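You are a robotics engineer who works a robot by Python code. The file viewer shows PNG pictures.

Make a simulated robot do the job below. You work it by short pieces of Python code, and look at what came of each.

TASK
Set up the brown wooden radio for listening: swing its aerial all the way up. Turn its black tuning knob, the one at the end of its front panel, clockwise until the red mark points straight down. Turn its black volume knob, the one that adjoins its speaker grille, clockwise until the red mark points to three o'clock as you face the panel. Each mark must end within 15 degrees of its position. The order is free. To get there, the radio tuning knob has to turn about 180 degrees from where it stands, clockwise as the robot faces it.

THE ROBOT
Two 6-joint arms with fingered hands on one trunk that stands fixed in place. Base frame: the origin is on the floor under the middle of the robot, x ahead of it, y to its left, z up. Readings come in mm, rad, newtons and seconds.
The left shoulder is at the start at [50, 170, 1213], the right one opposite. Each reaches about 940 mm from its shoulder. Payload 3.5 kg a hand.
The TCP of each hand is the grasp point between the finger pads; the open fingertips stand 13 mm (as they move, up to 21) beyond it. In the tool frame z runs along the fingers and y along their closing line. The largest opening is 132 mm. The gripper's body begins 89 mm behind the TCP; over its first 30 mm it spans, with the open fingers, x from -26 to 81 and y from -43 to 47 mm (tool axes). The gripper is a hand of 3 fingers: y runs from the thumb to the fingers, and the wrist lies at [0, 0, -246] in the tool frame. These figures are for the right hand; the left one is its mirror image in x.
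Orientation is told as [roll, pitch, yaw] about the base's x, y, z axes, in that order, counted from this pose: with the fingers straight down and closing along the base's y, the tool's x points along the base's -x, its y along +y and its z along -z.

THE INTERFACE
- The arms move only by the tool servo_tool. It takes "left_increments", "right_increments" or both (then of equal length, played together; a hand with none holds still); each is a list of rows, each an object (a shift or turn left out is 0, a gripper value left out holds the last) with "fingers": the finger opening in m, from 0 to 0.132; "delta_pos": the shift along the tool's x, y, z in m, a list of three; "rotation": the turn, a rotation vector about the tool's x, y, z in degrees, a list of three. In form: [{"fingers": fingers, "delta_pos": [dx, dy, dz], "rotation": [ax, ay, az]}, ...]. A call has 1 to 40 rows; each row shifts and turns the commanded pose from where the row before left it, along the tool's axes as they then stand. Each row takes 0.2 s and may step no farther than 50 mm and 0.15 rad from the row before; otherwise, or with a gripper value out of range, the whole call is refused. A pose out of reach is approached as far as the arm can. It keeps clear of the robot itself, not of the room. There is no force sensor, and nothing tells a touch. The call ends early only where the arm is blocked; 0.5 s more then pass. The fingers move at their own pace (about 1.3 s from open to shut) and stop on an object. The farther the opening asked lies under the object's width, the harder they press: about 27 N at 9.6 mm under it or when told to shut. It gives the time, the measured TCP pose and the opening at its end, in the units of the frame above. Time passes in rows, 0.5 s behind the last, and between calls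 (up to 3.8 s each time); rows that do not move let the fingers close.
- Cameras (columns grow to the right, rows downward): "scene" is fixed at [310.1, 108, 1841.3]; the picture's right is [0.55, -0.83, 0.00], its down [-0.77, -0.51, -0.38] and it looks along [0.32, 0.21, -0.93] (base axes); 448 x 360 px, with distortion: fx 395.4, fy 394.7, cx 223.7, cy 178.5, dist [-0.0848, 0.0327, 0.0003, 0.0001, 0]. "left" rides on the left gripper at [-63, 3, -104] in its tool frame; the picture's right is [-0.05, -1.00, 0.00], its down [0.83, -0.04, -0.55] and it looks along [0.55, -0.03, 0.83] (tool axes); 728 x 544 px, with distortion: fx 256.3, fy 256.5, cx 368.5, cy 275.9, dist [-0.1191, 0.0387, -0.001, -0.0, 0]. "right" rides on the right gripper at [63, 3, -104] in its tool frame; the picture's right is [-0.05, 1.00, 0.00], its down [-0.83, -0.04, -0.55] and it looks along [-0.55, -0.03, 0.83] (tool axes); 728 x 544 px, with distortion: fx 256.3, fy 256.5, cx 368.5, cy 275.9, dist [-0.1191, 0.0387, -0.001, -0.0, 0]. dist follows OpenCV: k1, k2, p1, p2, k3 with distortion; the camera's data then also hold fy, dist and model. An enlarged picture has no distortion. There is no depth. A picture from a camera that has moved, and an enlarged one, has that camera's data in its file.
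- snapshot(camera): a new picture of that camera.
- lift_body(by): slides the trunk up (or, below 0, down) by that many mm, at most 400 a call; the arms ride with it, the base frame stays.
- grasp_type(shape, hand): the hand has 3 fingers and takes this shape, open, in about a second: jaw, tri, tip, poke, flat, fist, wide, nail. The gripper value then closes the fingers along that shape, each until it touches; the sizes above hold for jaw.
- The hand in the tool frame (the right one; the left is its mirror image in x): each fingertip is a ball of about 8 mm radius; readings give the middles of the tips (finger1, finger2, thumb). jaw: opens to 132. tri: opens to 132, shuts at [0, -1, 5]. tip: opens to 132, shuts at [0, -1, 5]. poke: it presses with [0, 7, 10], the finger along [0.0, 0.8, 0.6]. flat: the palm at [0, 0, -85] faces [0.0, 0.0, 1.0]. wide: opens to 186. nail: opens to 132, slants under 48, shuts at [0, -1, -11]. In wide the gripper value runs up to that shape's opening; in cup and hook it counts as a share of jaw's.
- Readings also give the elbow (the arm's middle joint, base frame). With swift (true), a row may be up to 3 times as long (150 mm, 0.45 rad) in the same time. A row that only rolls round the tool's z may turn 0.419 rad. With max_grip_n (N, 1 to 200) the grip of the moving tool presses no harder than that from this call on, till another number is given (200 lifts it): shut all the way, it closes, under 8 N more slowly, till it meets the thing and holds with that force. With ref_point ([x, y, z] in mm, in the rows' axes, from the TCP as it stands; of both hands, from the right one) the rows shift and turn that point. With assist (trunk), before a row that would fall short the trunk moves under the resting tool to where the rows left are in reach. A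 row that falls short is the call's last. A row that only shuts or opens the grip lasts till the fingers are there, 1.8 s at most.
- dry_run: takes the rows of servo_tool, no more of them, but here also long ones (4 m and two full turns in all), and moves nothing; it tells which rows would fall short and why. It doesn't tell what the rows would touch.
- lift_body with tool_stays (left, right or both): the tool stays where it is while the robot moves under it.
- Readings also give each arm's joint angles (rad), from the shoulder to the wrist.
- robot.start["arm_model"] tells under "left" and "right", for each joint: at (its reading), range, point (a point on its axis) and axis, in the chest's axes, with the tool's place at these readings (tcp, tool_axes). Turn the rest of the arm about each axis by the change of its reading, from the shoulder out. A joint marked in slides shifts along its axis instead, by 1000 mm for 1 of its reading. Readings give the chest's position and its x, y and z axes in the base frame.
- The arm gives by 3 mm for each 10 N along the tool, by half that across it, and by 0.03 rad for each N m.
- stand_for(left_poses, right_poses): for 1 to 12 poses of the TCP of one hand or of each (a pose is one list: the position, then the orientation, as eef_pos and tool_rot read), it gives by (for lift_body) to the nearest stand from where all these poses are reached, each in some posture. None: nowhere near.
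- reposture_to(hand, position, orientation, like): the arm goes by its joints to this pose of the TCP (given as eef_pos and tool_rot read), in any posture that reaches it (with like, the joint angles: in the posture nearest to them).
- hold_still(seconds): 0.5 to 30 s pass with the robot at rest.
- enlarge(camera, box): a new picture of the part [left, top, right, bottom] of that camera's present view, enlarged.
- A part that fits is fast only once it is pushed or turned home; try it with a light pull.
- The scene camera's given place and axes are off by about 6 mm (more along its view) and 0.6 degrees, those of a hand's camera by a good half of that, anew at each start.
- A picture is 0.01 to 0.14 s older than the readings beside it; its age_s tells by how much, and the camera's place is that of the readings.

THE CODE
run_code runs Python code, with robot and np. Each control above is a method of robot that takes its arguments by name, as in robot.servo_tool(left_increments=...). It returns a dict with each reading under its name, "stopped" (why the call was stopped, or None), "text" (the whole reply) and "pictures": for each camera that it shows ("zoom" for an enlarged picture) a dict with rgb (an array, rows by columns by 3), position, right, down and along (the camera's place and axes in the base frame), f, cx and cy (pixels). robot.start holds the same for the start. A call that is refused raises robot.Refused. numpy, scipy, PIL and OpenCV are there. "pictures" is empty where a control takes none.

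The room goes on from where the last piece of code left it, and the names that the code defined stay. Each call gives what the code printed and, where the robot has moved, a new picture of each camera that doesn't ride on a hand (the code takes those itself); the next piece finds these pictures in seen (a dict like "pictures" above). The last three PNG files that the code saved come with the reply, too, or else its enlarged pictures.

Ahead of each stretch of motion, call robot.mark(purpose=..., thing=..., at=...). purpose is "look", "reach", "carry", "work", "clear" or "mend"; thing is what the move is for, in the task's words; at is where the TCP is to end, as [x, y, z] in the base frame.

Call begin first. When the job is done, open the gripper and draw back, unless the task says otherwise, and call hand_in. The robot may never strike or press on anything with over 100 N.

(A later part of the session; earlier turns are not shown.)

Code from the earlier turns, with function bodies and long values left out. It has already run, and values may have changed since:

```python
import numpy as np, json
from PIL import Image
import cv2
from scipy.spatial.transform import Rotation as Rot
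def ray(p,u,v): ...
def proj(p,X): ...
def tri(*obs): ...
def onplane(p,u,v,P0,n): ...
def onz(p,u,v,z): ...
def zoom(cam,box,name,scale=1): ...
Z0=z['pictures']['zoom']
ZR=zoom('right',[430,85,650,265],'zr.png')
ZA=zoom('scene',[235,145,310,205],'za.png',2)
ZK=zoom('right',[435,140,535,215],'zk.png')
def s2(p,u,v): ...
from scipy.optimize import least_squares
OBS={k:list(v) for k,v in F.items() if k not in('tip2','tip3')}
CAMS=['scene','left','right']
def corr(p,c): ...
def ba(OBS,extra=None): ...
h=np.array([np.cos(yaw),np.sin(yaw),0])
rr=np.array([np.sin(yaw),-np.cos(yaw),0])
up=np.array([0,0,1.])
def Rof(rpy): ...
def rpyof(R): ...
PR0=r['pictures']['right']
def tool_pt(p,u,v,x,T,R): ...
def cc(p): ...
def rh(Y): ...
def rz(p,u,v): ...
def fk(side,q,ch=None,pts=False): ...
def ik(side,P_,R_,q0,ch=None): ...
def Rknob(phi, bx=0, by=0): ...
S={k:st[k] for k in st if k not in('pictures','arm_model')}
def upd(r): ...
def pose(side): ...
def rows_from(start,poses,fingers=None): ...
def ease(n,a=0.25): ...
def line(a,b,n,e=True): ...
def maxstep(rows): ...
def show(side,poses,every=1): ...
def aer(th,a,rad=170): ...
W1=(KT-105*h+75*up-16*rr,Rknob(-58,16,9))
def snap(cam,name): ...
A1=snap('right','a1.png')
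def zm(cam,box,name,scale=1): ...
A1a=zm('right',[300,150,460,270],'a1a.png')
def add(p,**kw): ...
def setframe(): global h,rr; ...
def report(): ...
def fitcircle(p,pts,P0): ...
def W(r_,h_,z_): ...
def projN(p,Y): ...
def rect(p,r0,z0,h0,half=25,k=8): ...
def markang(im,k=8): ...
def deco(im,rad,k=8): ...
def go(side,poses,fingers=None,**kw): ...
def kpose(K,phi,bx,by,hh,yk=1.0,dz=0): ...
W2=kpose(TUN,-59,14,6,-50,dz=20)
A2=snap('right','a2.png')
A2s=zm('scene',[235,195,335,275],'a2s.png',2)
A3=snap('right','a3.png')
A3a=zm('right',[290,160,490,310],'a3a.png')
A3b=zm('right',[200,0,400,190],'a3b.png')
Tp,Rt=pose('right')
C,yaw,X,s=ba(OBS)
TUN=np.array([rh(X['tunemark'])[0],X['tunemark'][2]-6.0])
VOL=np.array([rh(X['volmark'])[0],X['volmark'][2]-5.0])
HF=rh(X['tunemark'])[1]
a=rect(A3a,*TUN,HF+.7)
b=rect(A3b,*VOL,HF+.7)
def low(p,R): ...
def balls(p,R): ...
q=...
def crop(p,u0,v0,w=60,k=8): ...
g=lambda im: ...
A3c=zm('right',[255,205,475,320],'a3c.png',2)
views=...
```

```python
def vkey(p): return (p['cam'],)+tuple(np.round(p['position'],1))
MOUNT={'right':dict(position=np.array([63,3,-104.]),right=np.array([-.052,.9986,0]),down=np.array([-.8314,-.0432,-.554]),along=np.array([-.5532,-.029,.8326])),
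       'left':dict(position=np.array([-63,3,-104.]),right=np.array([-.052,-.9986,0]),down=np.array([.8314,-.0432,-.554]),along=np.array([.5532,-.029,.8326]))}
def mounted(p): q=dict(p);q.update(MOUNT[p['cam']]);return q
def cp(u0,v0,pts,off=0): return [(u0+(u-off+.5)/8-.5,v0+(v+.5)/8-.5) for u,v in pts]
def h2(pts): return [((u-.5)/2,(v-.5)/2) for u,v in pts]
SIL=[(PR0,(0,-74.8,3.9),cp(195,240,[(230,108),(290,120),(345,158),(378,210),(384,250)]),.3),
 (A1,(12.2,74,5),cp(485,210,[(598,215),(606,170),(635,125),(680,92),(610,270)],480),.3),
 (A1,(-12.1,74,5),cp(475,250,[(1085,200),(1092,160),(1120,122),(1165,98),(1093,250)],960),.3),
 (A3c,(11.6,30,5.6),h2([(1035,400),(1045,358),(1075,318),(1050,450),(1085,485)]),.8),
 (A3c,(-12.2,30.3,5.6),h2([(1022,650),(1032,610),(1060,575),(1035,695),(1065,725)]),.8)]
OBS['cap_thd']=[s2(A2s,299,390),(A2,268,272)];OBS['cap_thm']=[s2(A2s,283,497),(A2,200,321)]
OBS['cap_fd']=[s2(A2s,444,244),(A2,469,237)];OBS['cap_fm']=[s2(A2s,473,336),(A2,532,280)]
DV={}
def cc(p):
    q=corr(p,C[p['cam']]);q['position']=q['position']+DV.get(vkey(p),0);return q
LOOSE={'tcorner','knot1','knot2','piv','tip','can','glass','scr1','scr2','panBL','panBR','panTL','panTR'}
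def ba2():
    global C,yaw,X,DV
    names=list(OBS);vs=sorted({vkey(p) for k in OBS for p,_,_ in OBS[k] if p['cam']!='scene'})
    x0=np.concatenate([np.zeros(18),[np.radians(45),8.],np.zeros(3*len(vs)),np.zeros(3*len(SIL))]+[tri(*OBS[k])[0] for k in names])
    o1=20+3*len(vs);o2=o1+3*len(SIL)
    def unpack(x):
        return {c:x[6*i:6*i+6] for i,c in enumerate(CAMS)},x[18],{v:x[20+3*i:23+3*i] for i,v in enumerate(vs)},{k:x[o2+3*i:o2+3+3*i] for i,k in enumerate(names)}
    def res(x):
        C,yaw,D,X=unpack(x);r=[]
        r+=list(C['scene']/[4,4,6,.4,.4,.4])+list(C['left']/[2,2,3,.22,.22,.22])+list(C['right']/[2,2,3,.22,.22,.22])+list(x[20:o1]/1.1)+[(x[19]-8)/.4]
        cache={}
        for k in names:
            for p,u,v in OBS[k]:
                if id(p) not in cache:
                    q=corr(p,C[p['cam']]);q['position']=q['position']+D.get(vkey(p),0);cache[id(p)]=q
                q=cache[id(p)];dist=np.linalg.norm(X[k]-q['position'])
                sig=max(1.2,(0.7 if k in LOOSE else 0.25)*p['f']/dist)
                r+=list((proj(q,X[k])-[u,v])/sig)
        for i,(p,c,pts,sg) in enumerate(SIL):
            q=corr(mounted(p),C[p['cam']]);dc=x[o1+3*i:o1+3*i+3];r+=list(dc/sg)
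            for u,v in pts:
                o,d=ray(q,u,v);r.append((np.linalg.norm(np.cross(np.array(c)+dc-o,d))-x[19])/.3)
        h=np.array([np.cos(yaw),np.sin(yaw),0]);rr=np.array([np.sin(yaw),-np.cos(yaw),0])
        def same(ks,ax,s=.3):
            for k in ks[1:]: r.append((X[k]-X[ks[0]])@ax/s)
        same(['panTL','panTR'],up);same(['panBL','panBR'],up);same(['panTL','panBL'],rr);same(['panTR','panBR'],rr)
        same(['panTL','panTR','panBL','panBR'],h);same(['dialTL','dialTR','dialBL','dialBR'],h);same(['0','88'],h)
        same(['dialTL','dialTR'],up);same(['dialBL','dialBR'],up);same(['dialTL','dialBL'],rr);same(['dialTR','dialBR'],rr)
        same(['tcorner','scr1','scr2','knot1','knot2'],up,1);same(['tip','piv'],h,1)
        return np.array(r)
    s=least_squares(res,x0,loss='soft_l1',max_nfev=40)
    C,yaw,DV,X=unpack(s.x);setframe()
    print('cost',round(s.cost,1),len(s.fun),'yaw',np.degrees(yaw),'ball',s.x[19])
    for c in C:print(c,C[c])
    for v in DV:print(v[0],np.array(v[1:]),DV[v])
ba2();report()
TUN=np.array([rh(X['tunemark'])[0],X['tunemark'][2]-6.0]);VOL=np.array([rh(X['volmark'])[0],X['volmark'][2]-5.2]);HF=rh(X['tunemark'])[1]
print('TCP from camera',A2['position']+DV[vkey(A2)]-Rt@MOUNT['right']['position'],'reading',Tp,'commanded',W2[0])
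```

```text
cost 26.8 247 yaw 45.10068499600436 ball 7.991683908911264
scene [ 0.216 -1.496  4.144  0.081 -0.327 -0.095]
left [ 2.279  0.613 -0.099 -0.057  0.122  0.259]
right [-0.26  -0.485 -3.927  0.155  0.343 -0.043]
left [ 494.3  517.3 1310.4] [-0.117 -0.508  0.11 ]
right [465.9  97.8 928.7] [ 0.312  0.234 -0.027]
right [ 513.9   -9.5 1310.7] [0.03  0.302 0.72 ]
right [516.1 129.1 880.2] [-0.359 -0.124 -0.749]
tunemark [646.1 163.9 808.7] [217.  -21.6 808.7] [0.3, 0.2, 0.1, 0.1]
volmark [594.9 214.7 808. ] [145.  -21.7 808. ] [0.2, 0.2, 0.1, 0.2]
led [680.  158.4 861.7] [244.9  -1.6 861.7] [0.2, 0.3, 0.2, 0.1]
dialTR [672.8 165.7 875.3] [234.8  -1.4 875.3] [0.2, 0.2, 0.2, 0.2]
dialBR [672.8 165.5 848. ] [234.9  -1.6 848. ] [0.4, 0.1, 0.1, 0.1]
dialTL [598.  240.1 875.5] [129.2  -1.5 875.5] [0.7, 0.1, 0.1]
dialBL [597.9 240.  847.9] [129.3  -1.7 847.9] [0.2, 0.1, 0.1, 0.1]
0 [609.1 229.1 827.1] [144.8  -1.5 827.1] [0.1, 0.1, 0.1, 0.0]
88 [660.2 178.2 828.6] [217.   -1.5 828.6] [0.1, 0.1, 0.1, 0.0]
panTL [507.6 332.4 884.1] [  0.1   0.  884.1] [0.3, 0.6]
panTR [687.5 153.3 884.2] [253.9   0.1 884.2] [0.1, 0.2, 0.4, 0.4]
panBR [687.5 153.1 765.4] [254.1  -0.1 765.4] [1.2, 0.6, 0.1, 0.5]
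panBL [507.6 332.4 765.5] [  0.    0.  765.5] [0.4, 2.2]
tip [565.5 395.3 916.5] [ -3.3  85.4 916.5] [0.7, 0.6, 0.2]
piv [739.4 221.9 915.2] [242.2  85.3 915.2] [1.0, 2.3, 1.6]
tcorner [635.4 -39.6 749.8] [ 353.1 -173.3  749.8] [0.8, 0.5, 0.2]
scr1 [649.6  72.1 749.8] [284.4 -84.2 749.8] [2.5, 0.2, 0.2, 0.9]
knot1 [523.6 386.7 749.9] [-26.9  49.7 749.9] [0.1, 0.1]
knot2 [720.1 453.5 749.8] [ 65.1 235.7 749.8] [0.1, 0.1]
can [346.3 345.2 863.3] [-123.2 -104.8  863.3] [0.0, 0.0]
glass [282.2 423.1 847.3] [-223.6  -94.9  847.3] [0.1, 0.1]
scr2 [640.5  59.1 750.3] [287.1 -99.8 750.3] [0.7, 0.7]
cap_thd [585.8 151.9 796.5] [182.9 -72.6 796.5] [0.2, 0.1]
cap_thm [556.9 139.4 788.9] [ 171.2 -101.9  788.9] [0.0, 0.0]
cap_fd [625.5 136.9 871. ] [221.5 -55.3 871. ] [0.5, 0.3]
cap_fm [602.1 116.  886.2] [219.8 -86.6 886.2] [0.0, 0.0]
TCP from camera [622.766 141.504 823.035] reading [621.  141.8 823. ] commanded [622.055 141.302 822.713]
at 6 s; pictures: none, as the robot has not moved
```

```python
p1,R1=views[1][1],views[1][2]
Dm=W1[1]@R1.T
CMD={'right':(W1[0]+Dm@(W2[0]-p1),Dm@W2[1])}
print(CMD['right'][0],np.degrees(Rot.from_matrix(Rt@CMD['right'][1].T).as_rotvec()))
def go(side,poses,fingers=None,**kw):
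    rows=rows_from(CMD[side],poses,fingers)
    r=upd(robot.servo_tool(**{side+'_increments':rows},**kw))
    CMD[side]=poses[-1]
    p,R=pose(side)
    print('stopped',r['stopped'],'t',r['time_s'],'rh',rh(p).round(1),'err(r,h,z)',np.array([(p-poses[-1][0])@a for a in(rr,h,up)]).round(1),np.degrees(Rot.from_matrix(R@poses[-1][1].T).as_rotvec()).round(2))
    print(' width',r[side+'_width'],r[side+'_fingertips'],r[side+'_joint angles'])
    return r
def kpose(K,phi,bx,by,hh,yk=1.2,dz=0,dr=0):
    R=Rknob(phi,bx,by);return W(K[0]+dr,hh,K[1]+dz)-R@np.array([-.2,yk,4.5]),R
G0=(-53,13,4);G1=(37,12,0);HH=-16
path=[kpose(TUN,-58,14,6,-47,dz=17),kpose(TUN,-56,13.7,5.5,-42,dz=10),kpose(TUN,-54.3,13.3,4.7,-35,dz=4),kpose(TUN,-53.3,13,4.2,-27,dz=1),kpose(TUN,*G0,-20),kpose(TUN,*G0,HH)]
print([low(*p) for p in path],balls(*path[-1]),ik('right',*kpose(TUN,*G1,HH),S['right_joint angles']))
r=go('right',path)
B1=snap('right','b1.png')
B1c=zm('right',[255,170,475,335],'b1c.png',1)
B1s=zm('scene',[240,190,315,250],'b1s.png',2)
```

```text
[622.303 141.166 823.56 ] [-0.129  0.22   0.17 ]
[array([ 20.6, 103.7]), array([14.2, 95. ]), array([ 8.4, 87.3]), array([ 5.4, 83.2]), array([ 4.5, 81.9]), array([ 4.5, 81.9])] [np.float64(-10.5), np.float64(-15.9), np.float64(-18.3)] [-0.309  0.908  0.     0.177 -0.99   0.735  2.96 ]
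stopped None t 7.4 rh [216.7 -20.6 802.5] err(r,h,z) [ 1.1 -0.2 -0.2] [-0.25  0.11  0.23]
 width 42.2 [[11.7, 29.1, 5.7], [-11.6, 28.1, 5.3], [0.1, -29.8, 4.2]] [-0.438, 0.888, 0.0, 0.154, -0.426, 0.524, 0.965]
at 7 s; pictures: scene, b1.png, b1c.png, b1s.png
```

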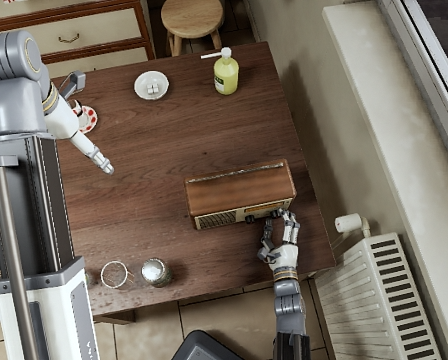

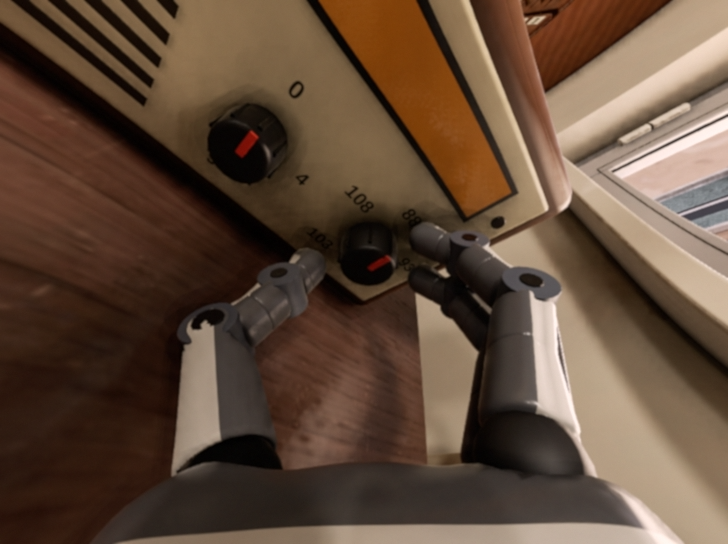

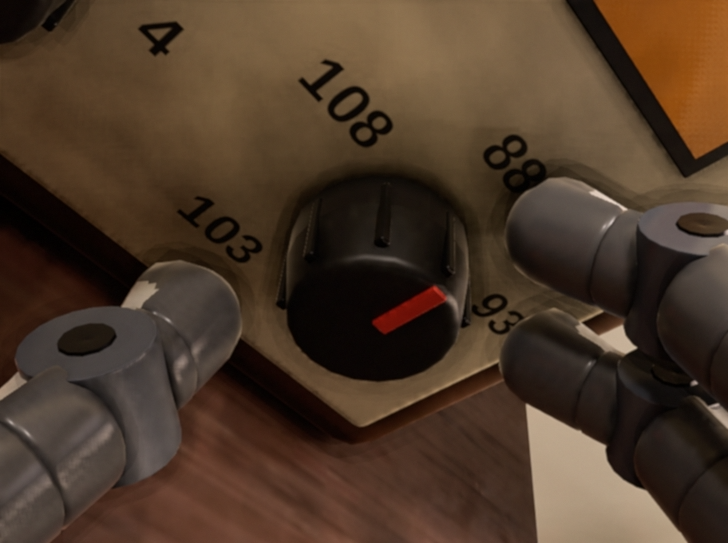

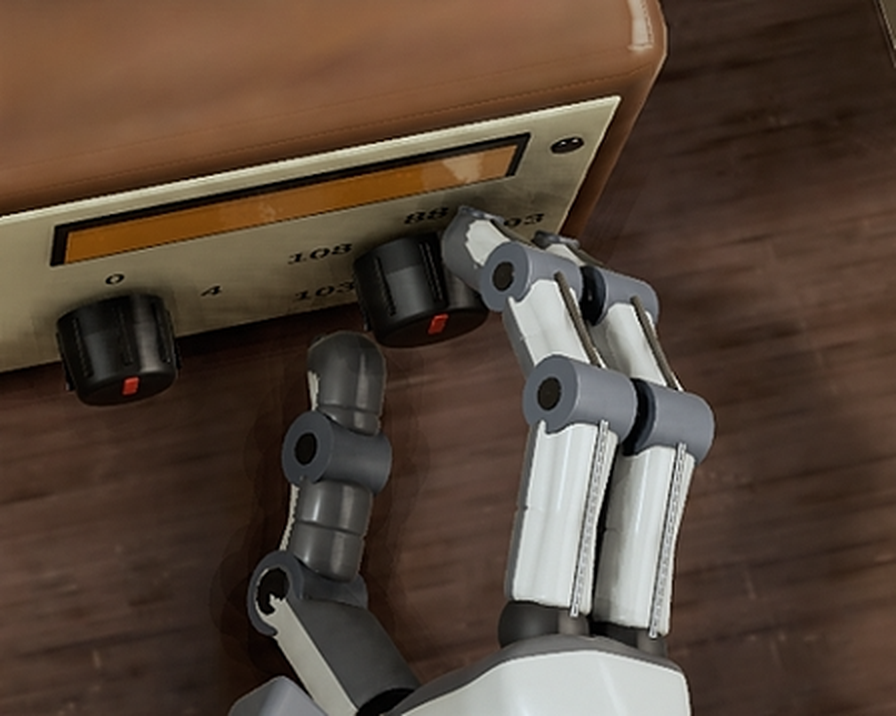

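```python
def locate(obs,side='right'):
    # translation of the hand camera against the radio model; returns true TCP
    p0=obs[0][0]
    def f(d):
        r=[]
        for p,k,u,v in obs:
            q=corr(p,C[side]);q['position']=q['position']+d
            r+=list((proj(q,X[k])-[u,v])*np.linalg.norm(X[k]-q['position'])/p['f'])
        return r
    s=least_squares(f,np.zeros(3));R=pose(side)[1]
    return p0['position']+s.x-R@MOUNT[side]['position'],np.round(s.fun,2)
Tt,e=locate([(B1c,'tunemark',409,310),(B1c,'dialBR',686,176),(B1c,'panBR',360,427),(B1,'volmark',246,144),(B1,'0',296,89.5),(B1,'led',497,222.5),(B1,'dialTR',519,193)])
print(rh(Tt),rh(CMD['right'][0]),e)
R=pose('right')[1]
for t in S['right_fingertips']:
    b=rh(Tt+R@np.array(t));print(b,np.hypot(b[0]-TUN[0],b[2]-TUN[1]))
print('knob axis in tool',R.T@(W(TUN[0],HH,TUN[1])-Tt))
Y,e=tri((cc(B1s),(272-.5)/2,(590-.5)/2),(cc(B1),207,318));print(rh(Y),R.T@(Y-Tt),e)
```

```text
[216.893 -19.946 802.342] [215.542 -20.412 802.68 ] [-0.13  0.16 -0.08  0.12  0.38 -0.19 -0.1   0.12 -0.13  0.06  0.5  -0.07
 -0.36 -0.2 ]
[226.084  -9.598 831.058] 29.80394162664939
[243.71  -15.287 816.881] 30.219975508357248
[199.349 -18.081 777.961] 30.382960879186733
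knob axis in tool [0.947 0.64  3.793]
[169.429 -66.137 773.175] [ 10.038 -55.306 -45.581] [1.0, 1.0]
at 7 s; pictures: none, as the robot has not moved
```

```python
robot.mark(purpose='work',thing='black tuning knob',at=kpose(TUN,*G1,HH)[0].round(1).tolist())
r=go('right',[CMD['right']],0.0,max_grip_n=14)
B2=snap('right','b2.png')
B2c=zm('right',[255,170,475,335],'b2c.png',1)
B2s=zm('scene',[240,190,315,250],'b2s.png',2)
```

```text
stopped None t 8.9 rh [216.8 -20.7 802.5] err(r,h,z) [ 1.2 -0.3 -0.2] [-0.25  0.11  0.23]
 width 21.0 [[11.8, 18.6, 4.9], [-11.0, 16.6, 4.5], [-0.2, -19.7, 3.6]] [-0.438, 0.888, 0.0, 0.154, -0.426, 0.524, 0.965]
at 9 s; pictures: scene, b2.png, b2c.png, b2s.png
```

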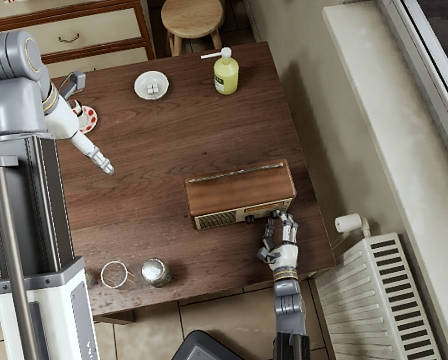

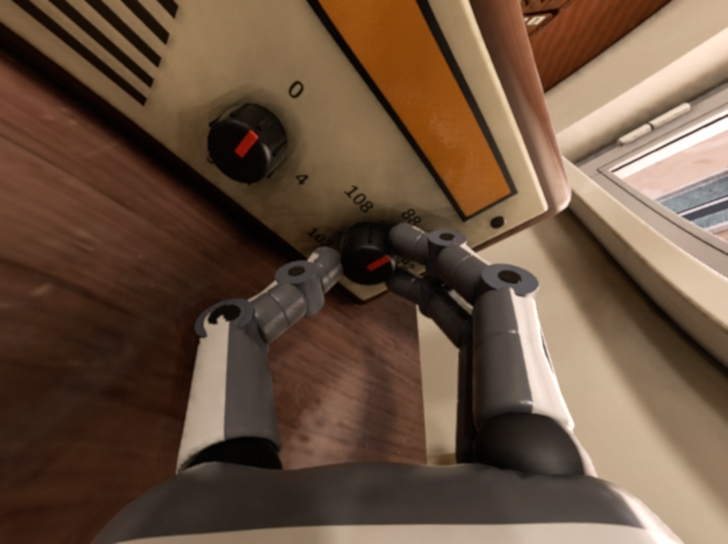

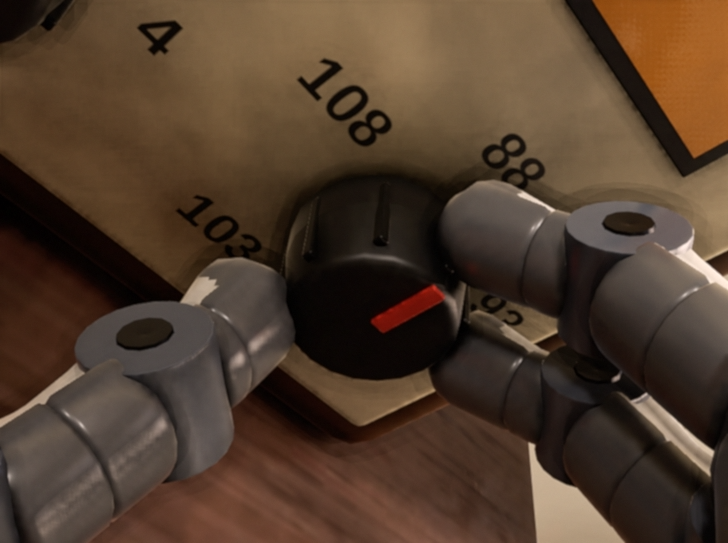

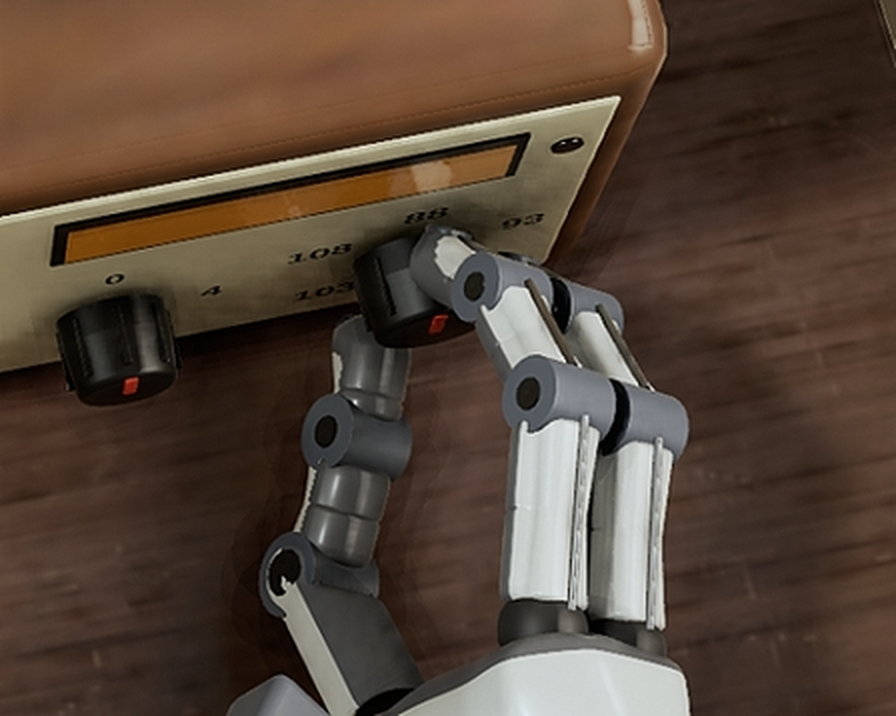

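```python
def turn(c,a,g0,g1,n):
    out=[]
    for t in ease(n):
        g=np.array(g0)+(np.array(g1)-np.array(g0))*t;R=Rknob(*g);out.append((c-R@a,R))
    return out
a_=np.array([1.0,0.6,4.0]);c_=CMD['right'][0]+CMD['right'][1]@a_
path=turn(c_,a_,G0,G1,14);print(maxstep(rows_from(CMD['right'],path)))
r=go('right',path)
B3=snap('right','b3.png')
B3c=zm('right',[255,170,475,335],'b3c.png',1)
B3s=zm('scene',[240,190,315,250],'b3s.png',2)
```

```text
(np.float64(0.08066901875794137), np.float64(0.13695043256037423))
stopped None t 12.1 rh [215.6 -19.6 802.5] err(r,h,z) [ 0.4  0.8 -0.7] [-0.14 -0.15  0.25]
 width 19.9 [[12.0, 16.6, 5.3], [-11.0, 16.6, 4.5], [0.4, -19.4, 4.1]] [-0.307, 0.906, 0.0, 0.176, -0.997, 0.74, 2.96]
at 12 s; pictures: scene, b3.png, b3c.png, b3s.png
```

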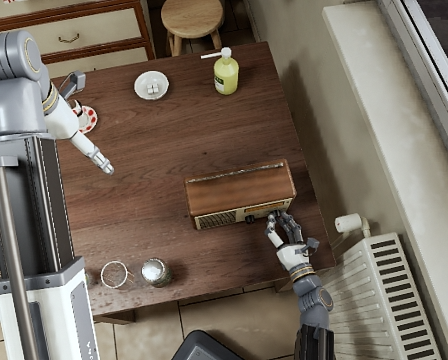

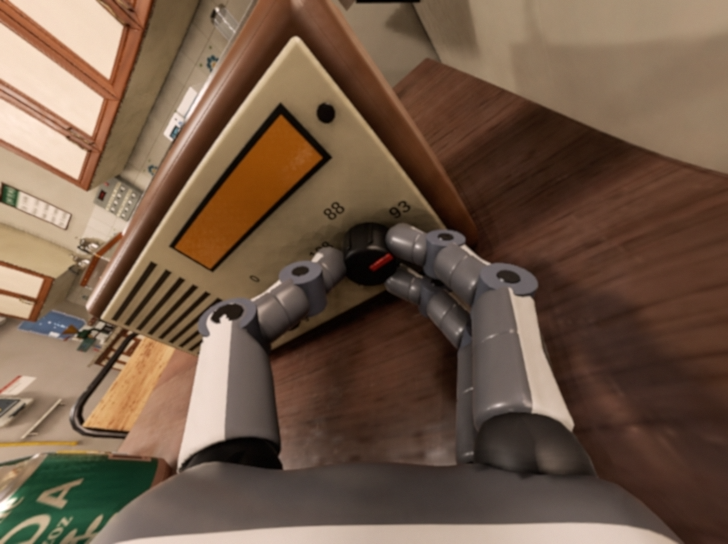

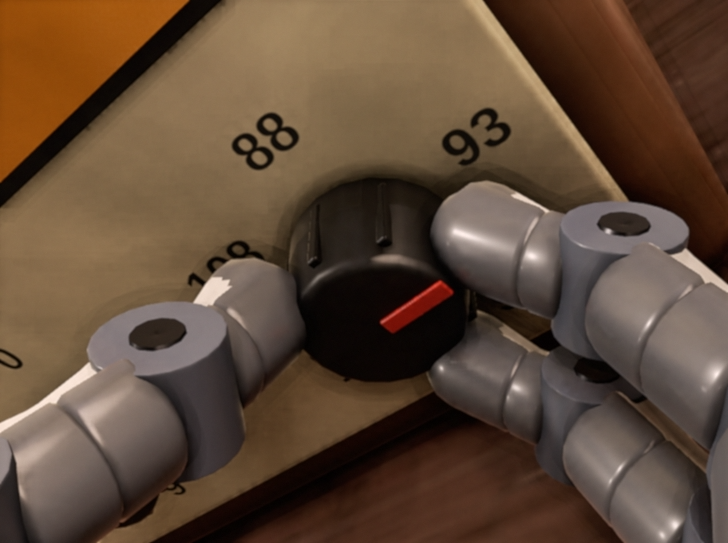

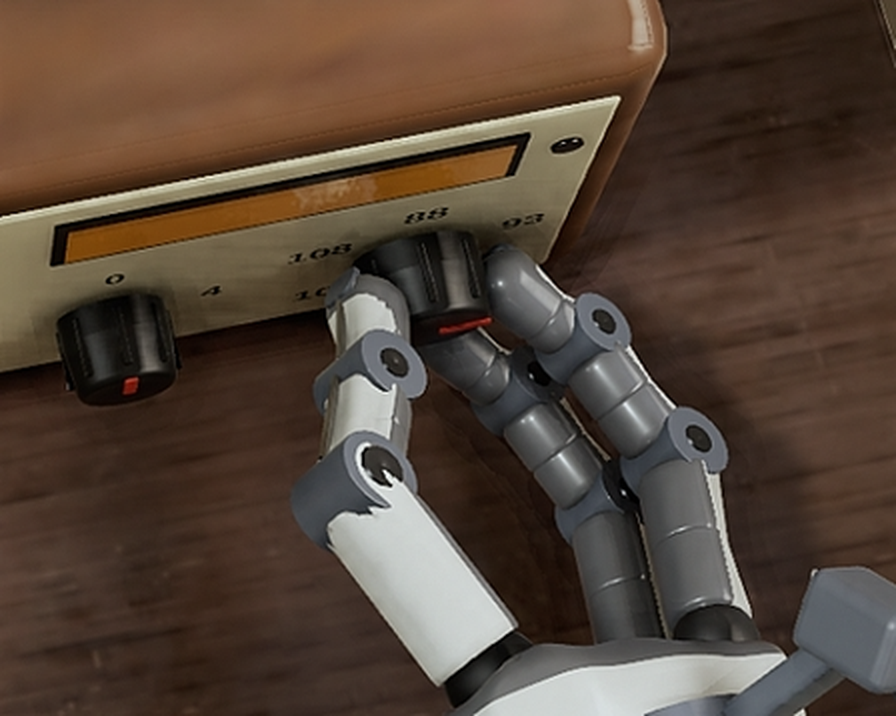

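```python
print(markang(rect(B3c,*TUN,HF)))
robot.mark(purpose='reach',thing='black tuning knob',at=kpose(TUN,*G0,HH)[0].round(1).tolist())
back=turn(c_,a_,G1,G0,13)
print(maxstep(rows_from(CMD['right'],back)))
r=go('right',[CMD['right']]+back+[back[-1]],[0.038]+[None]*len(back)+[0.0])
B4=snap('right','b4.png')
B4c=zm('right',[255,170,475,335],'b4c.png',1)
B4s=zm('scene',[240,190,315,250],'b4s.png',2)
print(markang(rect(B4c,*TUN,HF)))
```

```text
{'c': array([ 6.47, -0.32]), 'axis': np.float64(86.5), 'radial': np.float64(92.8), 'len': np.float64(12.1)}
(np.float64(0.08620928107702239), np.float64(0.14797754918561454))
stopped None t 17.5 rh [216.8 -20.3 801.5] err(r,h,z) [ 1.2  0.2 -1.2] [-0.11 -0.13 -0.26]
 width 19.7 [[12.0, 16.6, 5.3], [-12.1, 15.3, 4.7], [0.4, -19.4, 4.1]] [-0.442, 0.885, 0.0, 0.154, -0.4, 0.527, 0.941]
{'c': array([5.1 , 0.48]), 'axis': np.float64(88.9), 'radial': np.float64(84.6), 'len': np.float64(11.0)}
at 18 s; pictures: scene, b4.png, b4c.png, b4s.png
```

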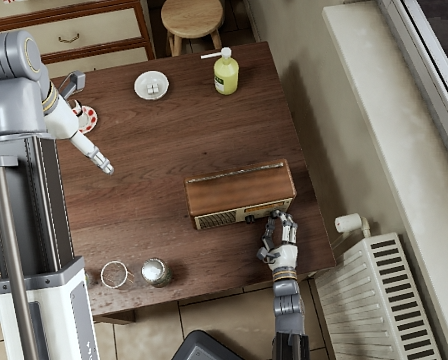

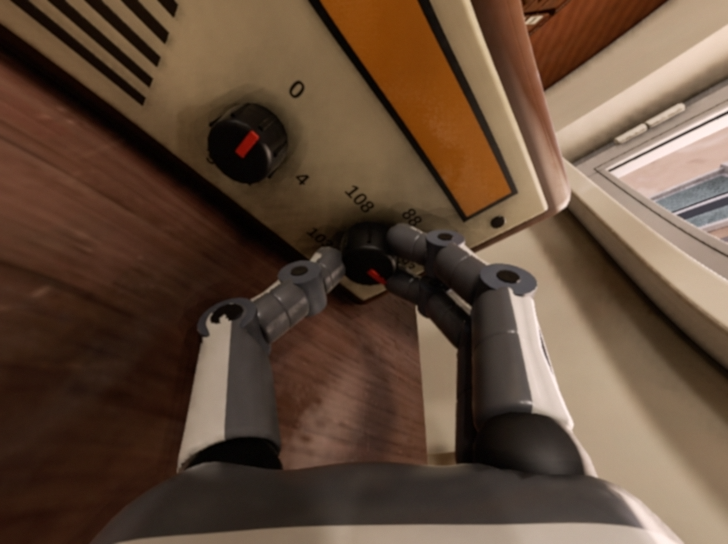

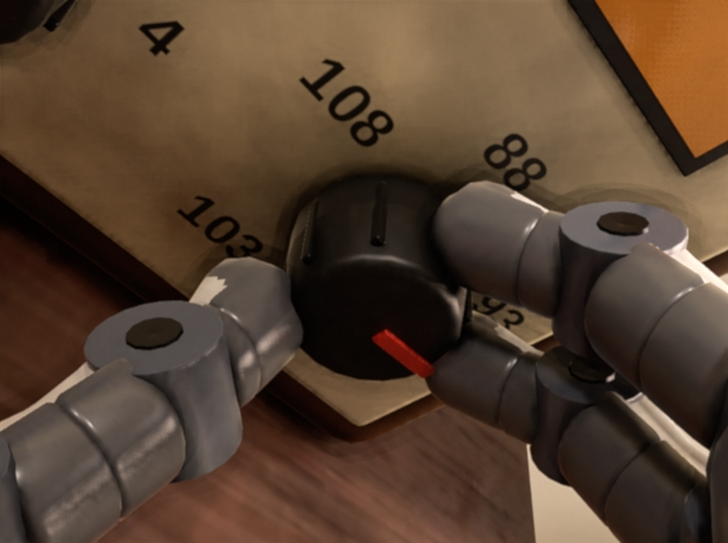

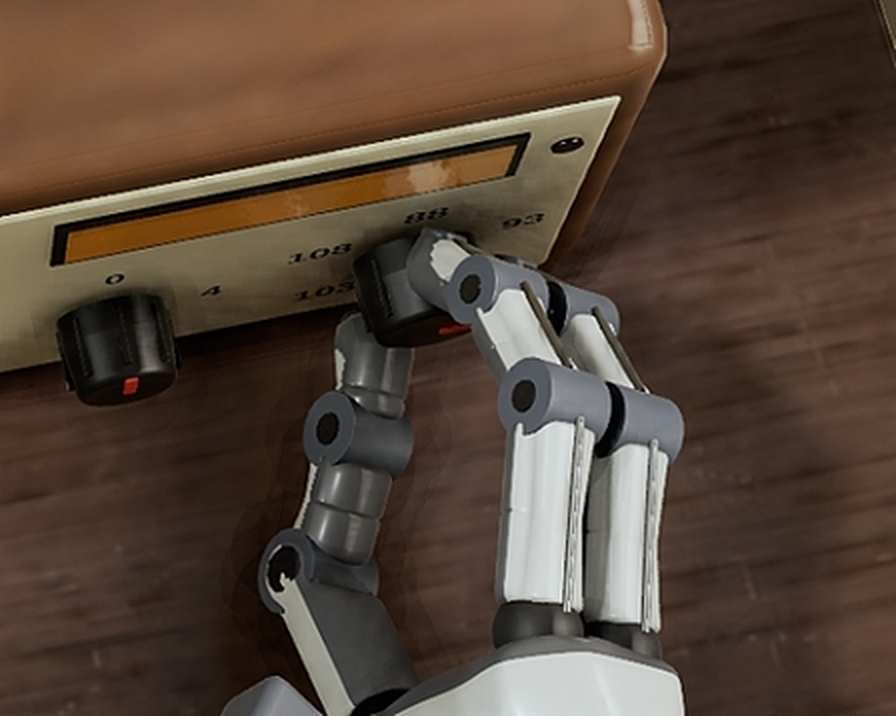

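```python
robot.mark(purpose='work',thing='black tuning knob',at=kpose(TUN,*G1,HH)[0].round(1).tolist())
G1b=(38.5,11.5,0)
path=turn(c_,a_,G0,G1b,14);print(maxstep(rows_from(CMD['right'],path)),ik('right',*path[-1],[-0.307, 0.906, 0.0, 0.176, -0.997, 0.74, 2.96]))
r=go('right',path)
B5=snap('right','b5.png')
B5c=zm('right',[255,170,475,335],'b5c.png',1)
B5s=zm('scene',[240,190,315,250],'b5s.png',2)
print(markang(rect(B5c,*TUN,HF)))
```

```text
(np.float64(0.08153699849697597), np.float64(0.1392759020383411)) [-0.312  0.902  0.     0.178 -0.97   0.743  2.967]
stopped None t 20.6 rh [215.7 -19.9 802.2] err(r,h,z) [ 0.6  0.5 -1. ] [ 0.01 -0.13 -0.14]
 width 19.1 [[12.0, 16.6, 5.3], [-11.3, 15.9, 5.0], [0.4, -19.4, 4.1]] [-0.309, 0.901, 0.0, 0.178, -0.967, 0.749, 2.962]
{'c': array([-0.4 , -8.73]), 'axis': np.float64(178.4), 'radial': np.float64(182.6), 'len': np.float64(11.3)}
at 21 s; pictures: scene, b5.png, b5c.png, b5s.png
```

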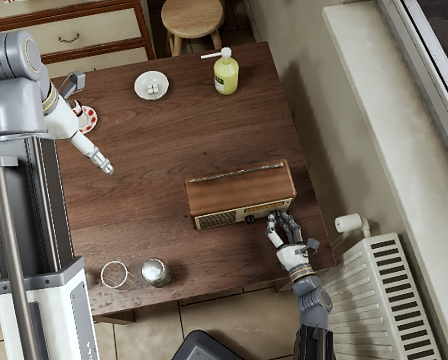

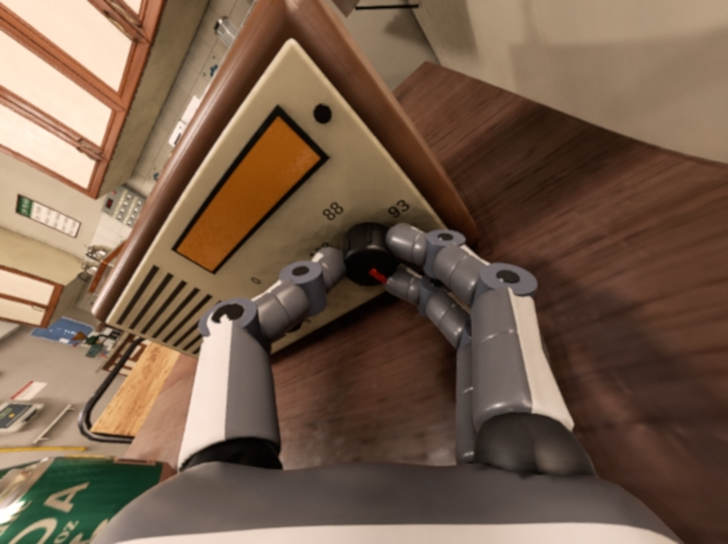

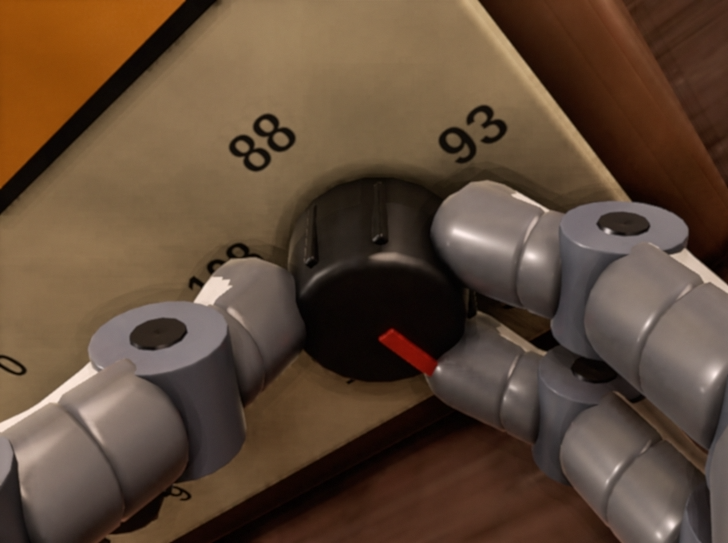

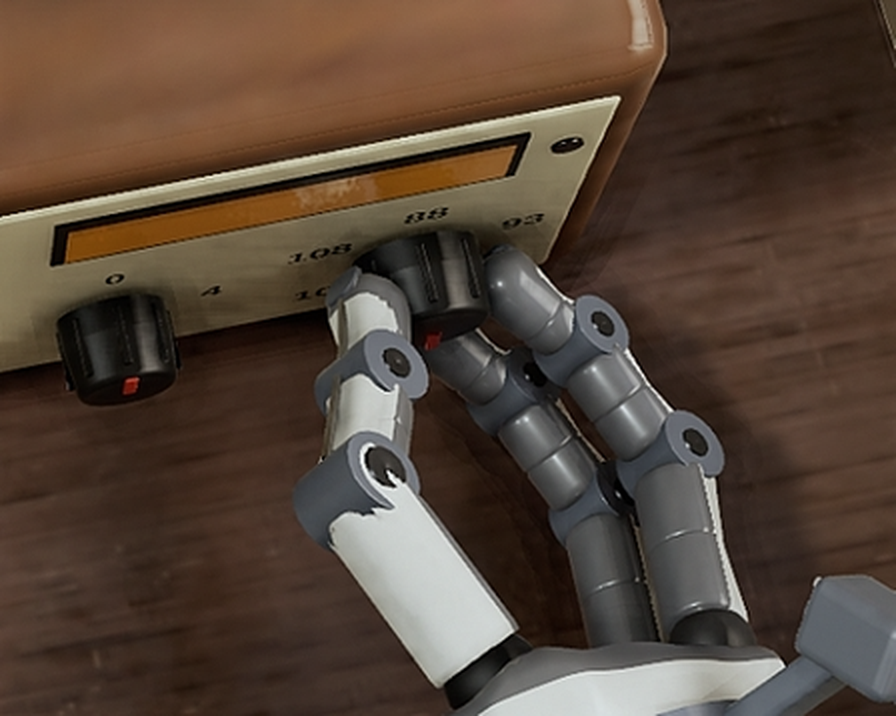

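```python
GV0=(-52,13,4);GV1=(39.5,12,0)
wp=[(0,-22,36,0),(.01,-33,29.5,.5),(.07,-42,21.7,2),(.22,-47,13.7,3),(.40,-48,5.7,3),(.59,-48,-2.3,3),(.77,-47,-10.3,3),(.91,-44,-18.3,2),(.98,-38,-26.3,1),(1,-31,-34.3,0),(1,-24,-42,0),(1,-19,-48.5,0),(1,HH,-52,0)]
path=[]
for s_,hh,phi,dz in wp:
    t=(38.5-phi)/90.5
    path.append(kpose(TUN+(VOL-TUN)*s_,phi,11.5+1.5*t,4*t,hh,yk=1.2+.3*s_,dz=dz,dr=-.8))
def knobclear(p,R):
    out=[]
    for K,rad in((TUN,15),(VOL,13.3)):
        m=1e9
        for t in ((12,27,5.7),(-12,27,5.7),(0,-28,4)):
            b=rh(p+R@np.array(t));dr_=max(0,np.hypot(b[0]-K[0],b[2]-K[1])-rad);dh=max(0,HF-b[1]);m=min(m,np.hypot(dr_,dh)-8)
        out.append(round(m,1))
    return out
q=S['right_joint angles']
for p in path:
    q=ik('right',*p,q);print(np.array(knobclear(*p)),low(*p),q.round(2))
print(maxstep(rows_from(CMD['right'],path)),ik('right',*kpose(VOL,*GV1,HH),q))
assert min(min(knobclear(*p)) for p in path)>3
robot.mark(purpose='reach',thing='black volume knob',at=path[-1][0].round(1).tolist())
r=go('right',[CMD['right']]+path,[0.038]+[None]*len(path))
D1=snap('right','d1.png')
D1c=zm('right',[255,170,475,335],'d1c.png',1)
D1s=zm('scene',[222,190,297,250],'d1s.png',2)
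```

```text
[ 4.5 29.5] [79.2  6.5] [-0.31  0.9   0.    0.17 -0.97  0.74  2.92]
[ 6.  28.4] [75.2 11.9] [-0.3   0.89  0.    0.16 -0.96  0.73  2.8 ]
[10.1 27.1] [71. 20.] [-0.31  0.88  0.    0.15 -0.94  0.71  2.65]
[13.2 22.7] [65.8 28.5] [-0.34  0.88  0.    0.14 -0.88  0.67  2.47]
[14.  19.6] [59.2 36.2] [-0.38  0.87  0.    0.13 -0.81  0.64  2.27]
[15.7 19.8] [51.9 43.7] [-0.42  0.86  0.    0.12 -0.71  0.6   2.07]
[21.5 19. ] [44.1 50.8] [-0.47  0.86  0.    0.12 -0.6   0.57  1.85]
[24.6 18.2] [35.1 56.6] [-0.51  0.85  0.    0.12 -0.49  0.54  1.62]
[24.8 11.4] [26.4 62.3] [-0.54  0.86  0.    0.12 -0.39  0.52  1.4 ]
[23.7  6.7] [18.2 67.8] [-0.56  0.86  0.    0.13 -0.29  0.51  1.19]
[23.7  6.2] [12.  73.9] [-0.58  0.86  0.    0.13 -0.21  0.51  0.99]
[25.3  6.1] [ 7.3 78.7] [-0.59  0.87  0.    0.14 -0.13  0.51  0.81]
[26.4  6.1] [ 5.  81.1] [-0.6   0.87  0.    0.14 -0.09  0.51  0.72]
(np.float64(13.87915667778821), np.float64(0.13916374835472817)) [-0.45   0.877  0.     0.156 -0.795  0.678  2.861]
stopped None t 24.7 rh [144.1 -20.1 803.3] err(r,h,z) [1.5 0.3 0.7] [-0.34 -0.04  0.08]
 width 37.2 [[12.3, 27.2, 4.5], [-11.6, 27.0, 6.1], [0.6, -28.2, 3.7]] [-0.599, 0.867, 0.0, 0.138, -0.101, 0.51, 0.724]
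at 25 s; pictures: scene, d1.png, d1c.png, d1s.png
```

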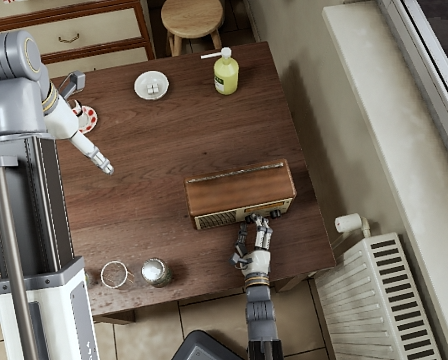

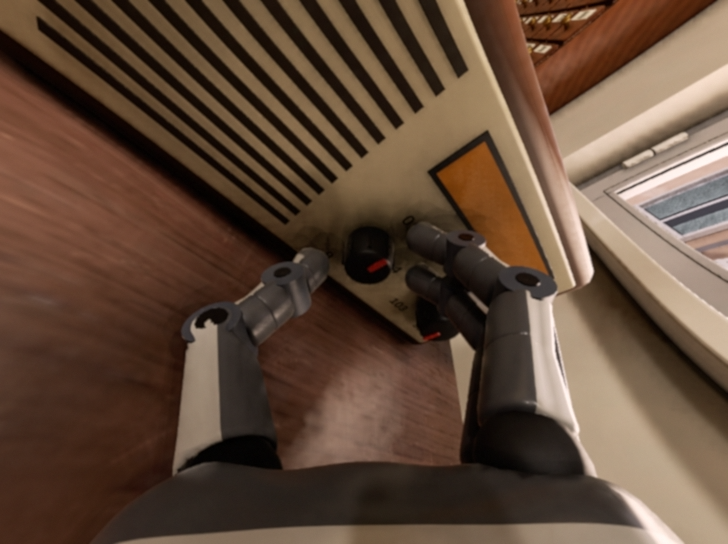

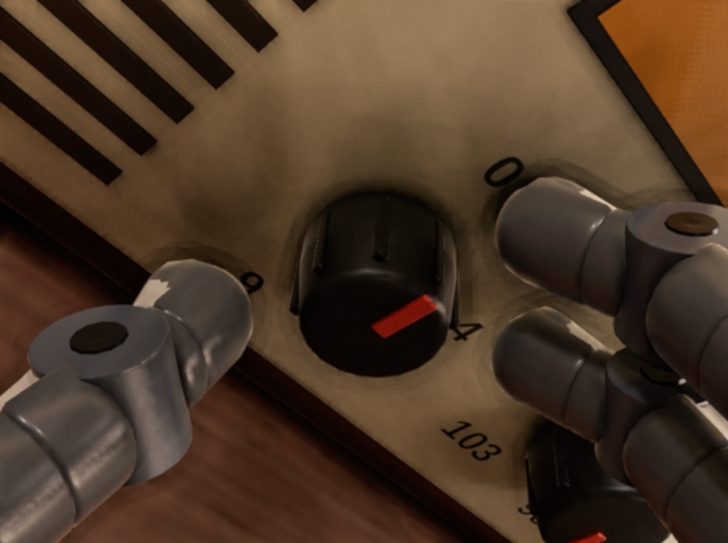

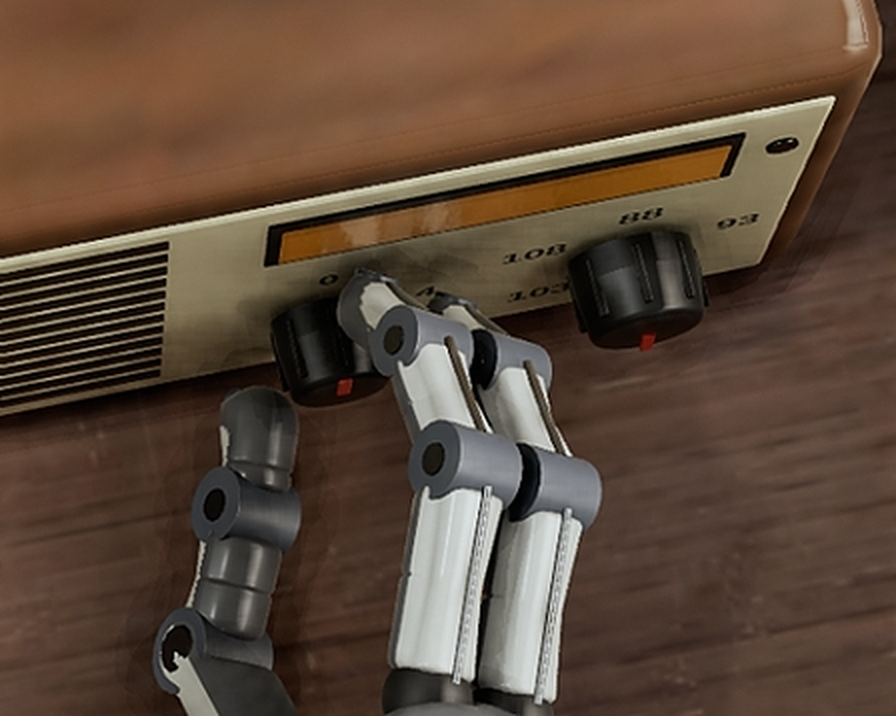

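```python
Tt,e=locate([(D1c,'volmark',404,317),(D1c,'0',504,172),(D1c,'dialBL',568,10),(D1,'dialTL',487,131)])
R=pose('right')[1];ax=R.T@(W(VOL[0],HH,VOL[1])-Tt);print(rh(Tt),rh(CMD['right'][0]),e,ax)
assert np.hypot(ax[0],ax[1]-1.2)<2
a_=np.array([ax[0],ax[1],4.0]);c_=CMD['right'][0]+CMD['right'][1]@a_
path=turn(c_,a_,GV0,GV1,14)
robot.mark(purpose='work',thing='black volume knob',at=path[-1][0].round(1).tolist())
r=go('right',[CMD['right']]*2+path,[0.0]+[None]*(len(path)+1))
D2=snap('right','d2.png')
D2c=zm('right',[255,170,475,335],'d2c.png',1)
D2s=zm('scene',[222,190,297,250],'d2s.png',2)
print(markang(rect(D2c,*VOL,HF)))
```

```text
[143.797 -20.594 802.774] [142.53  -20.433 802.595] [ 0.12 -0.12 -0.17 -0.09 -0.12  0.33  0.17 -0.14] [0.092 1.094 4.626]
stopped None t 29.3 rh [142.7 -19.6 803.2] err(r,h,z) [-0.7  0.8 -0.8] [-0.08  0.25  0.06]
 width 13.8 [[12.1, 14.2, 5.3], [-12.6, 14.3, 5.2], [-0.1, -15.8, 4.2]] [-0.452, 0.876, 0.0, 0.155, -0.798, 0.674, 2.864]
{'c': array([6.31, 1.02]), 'axis': np.float64(88.8), 'radial': np.float64(80.9), 'len': np.float64(10.3)}
at 29 s; pictures: scene, d2.png, d2c.png, d2s.png
```

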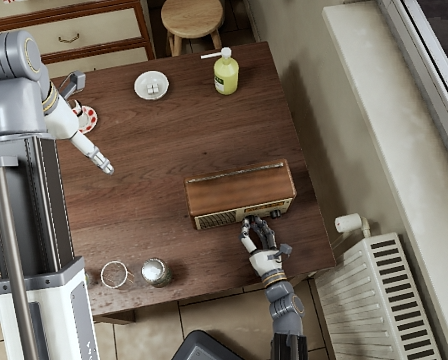

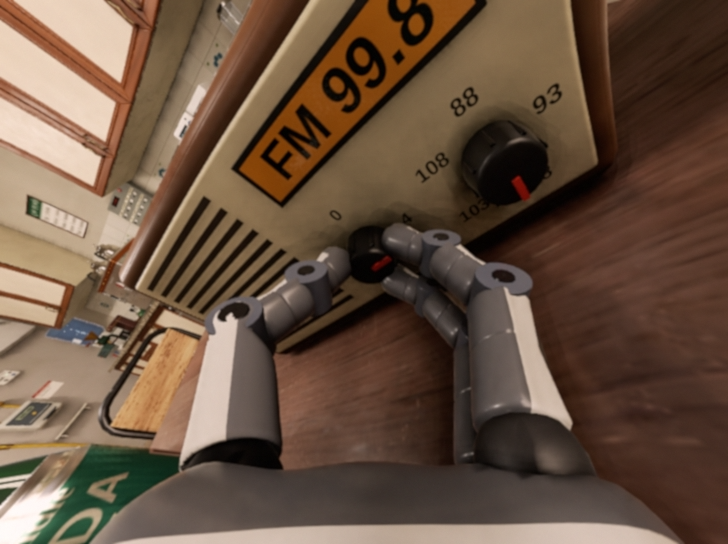

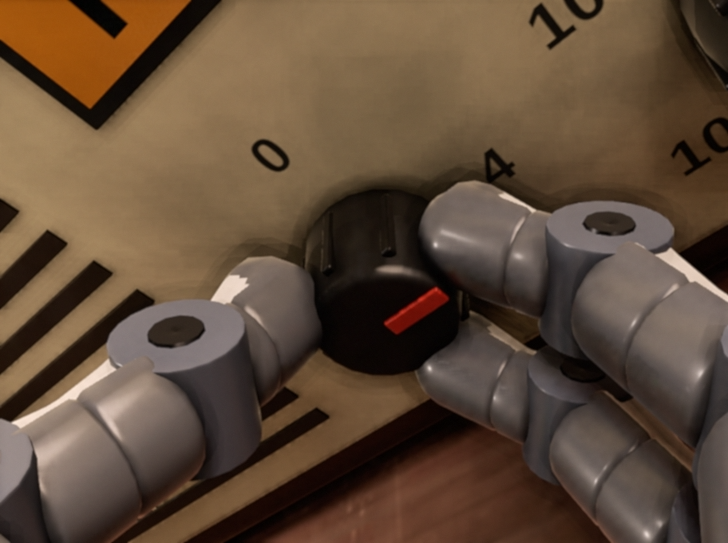

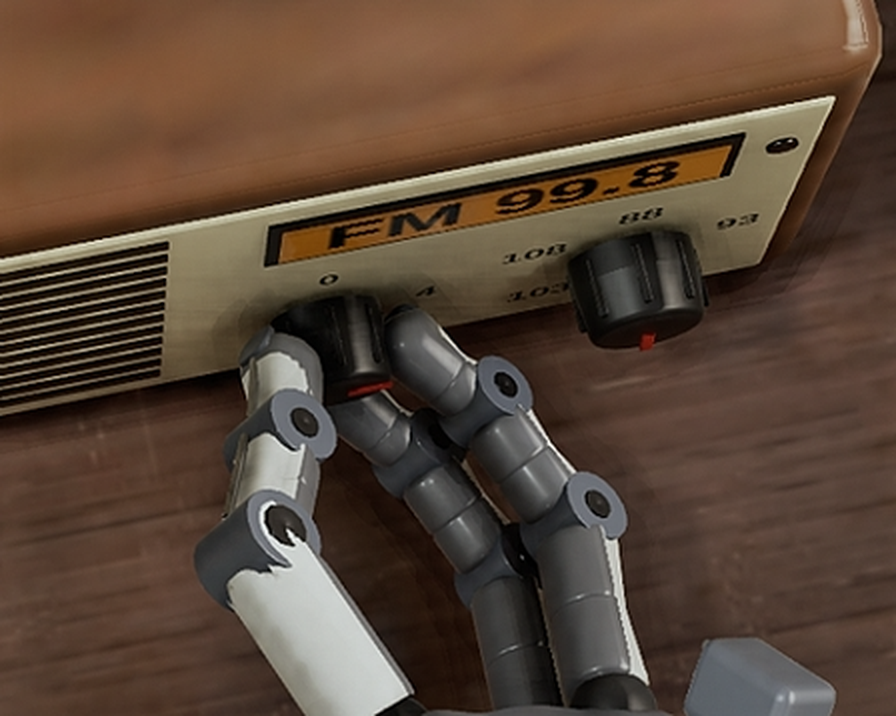

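```python
p0,Rr=CMD['right']
end=(p0-h*115+up*55,Rr)
path=[(p0-h*8+up*1,Rr),(p0-h*24+up*4,Rr),(p0-h*48+up*14,Rr),(p0-h*76+up*30,Rr),(p0-h*101+up*46,Rr),end]
print(ik('right',*end,S['right_joint angles']),[knobclear(*p) for p in path[:3]])
robot.mark(purpose='clear',thing='black volume knob',at=end[0].round(1).tolist())
r=go('right',[CMD['right']]+path,[0.038,None,None,None,0.06,0.06,0.06])
E1=snap('right','e1.png')
for k in('piv','tip','tunemark','volmark'):print(k,proj(cc(E1),X[k]))
print(proj(cc(E1),X['piv']+up*245))
```

```text
[-0.341  0.819  0.     0.04  -0.881  0.778  2.879] [[np.float64(23.7), np.float64(5.4)], [np.float64(26.6), np.float64(11.5)], [np.float64(42.0), np.float64(32.9)]]
stopped None t 32.0 rh [ 143.2 -137.1  858.9] err(r,h,z) [-0.2 -1.7 -0.1] [-0.29  0.16 -0.06]
 width 59.4 [[12.2, 37.8, 4.6], [-12.1, 36.6, 5.5], [0.4, -38.2, 4.0]] [-0.342, 0.819, 0.0, 0.037, -0.881, 0.771, 2.878]
piv [406.066  -1.189]
tip [250.941 180.514]
tunemark [477.183 156.223]
volmark [405.998 208.749]
[-17096.399 -48035.569]
at 32 s; pictures: scene, e1.png
```

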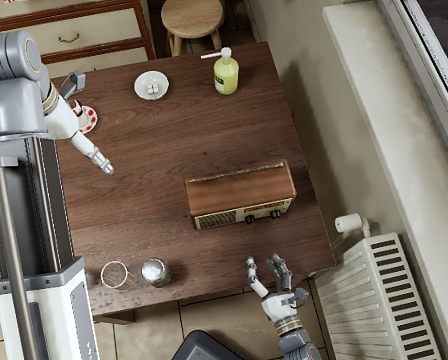

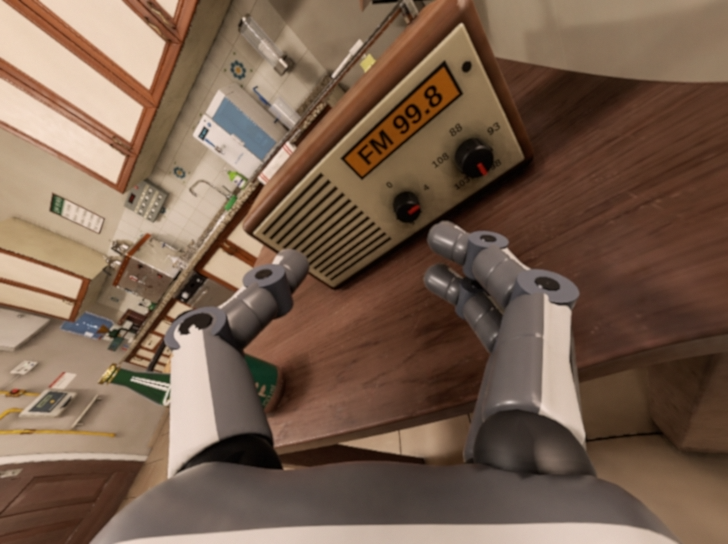

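```python
E1k=zm('right',[375,115,525,235],'e1k.png')
a=rect(E1k,*TUN,HF);b=rect(E1k,*VOL,HF);print(markang(a),markang(b))
E1p=zm('right',[350,0,470,90],'e1p.png')
def rect2(p,r0,r1,z0,z1,h0,k=4):
    a,b=np.meshgrid(np.arange(r0,r1,1/k),np.arange(z1,z0,-1/k))
    Y=W(0,h0,0)+a[...,None]*rr+b[...,None]*up
    u,v=projN(cc(p),Y)
    return cv2.remap(p['rgb'],u.astype(np.float32),v.astype(np.float32),cv2.INTER_CUBIC)
def grid(im,r0,r1,z0,z1,k=4,st=10):
    im=g(im).copy()
    for z_ in range(int(np.ceil(z0/st))*st,int(z1),st):
        y=int((z1-z_)*k);cv2.line(im,(0,y),(12,y),(0,255,0),1);cv2.putText(im,str(z_),(14,y+4),0,.35,(0,255,0),1)
    for r_ in range(int(np.ceil(r0/st))*st,int(r1),st):
        x=int((r_-r0)*k);cv2.line(im,(x,im.shape[0]-10),(x,im.shape[0]),(0,255,0),1)
        if r_%(2*st)==0: cv2.putText(im,str(r_),(x-10,im.shape[0]-12),0,.35,(0,255,0),1)
    return im
E1t=zm('right',[225,0,465,200],'e1t.png')
ims=[grid(rect2(p,-30,280,880,940,85.3),-30,280,880,940) for p in (E1t,A1,A2,ZA,Z0)]
Image.fromarray(np.vstack(ims)).save('aer.png')
Image.fromarray(np.hstack([deco(b,11.3),deco(a,13)])).save('rect.png')
```

```text
{'c': array([-1.52, -7.44]), 'axis': np.float64(176.7), 'radial': np.float64(191.5), 'len': np.float64(12.4)} {'c': array([ 4.84, -0.37]), 'axis': np.float64(89.3), 'radial': np.float64(94.4), 'len': np.float64(10.6)}
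at 32 s; pictures: e1t.png, aer.png, rect.png
```

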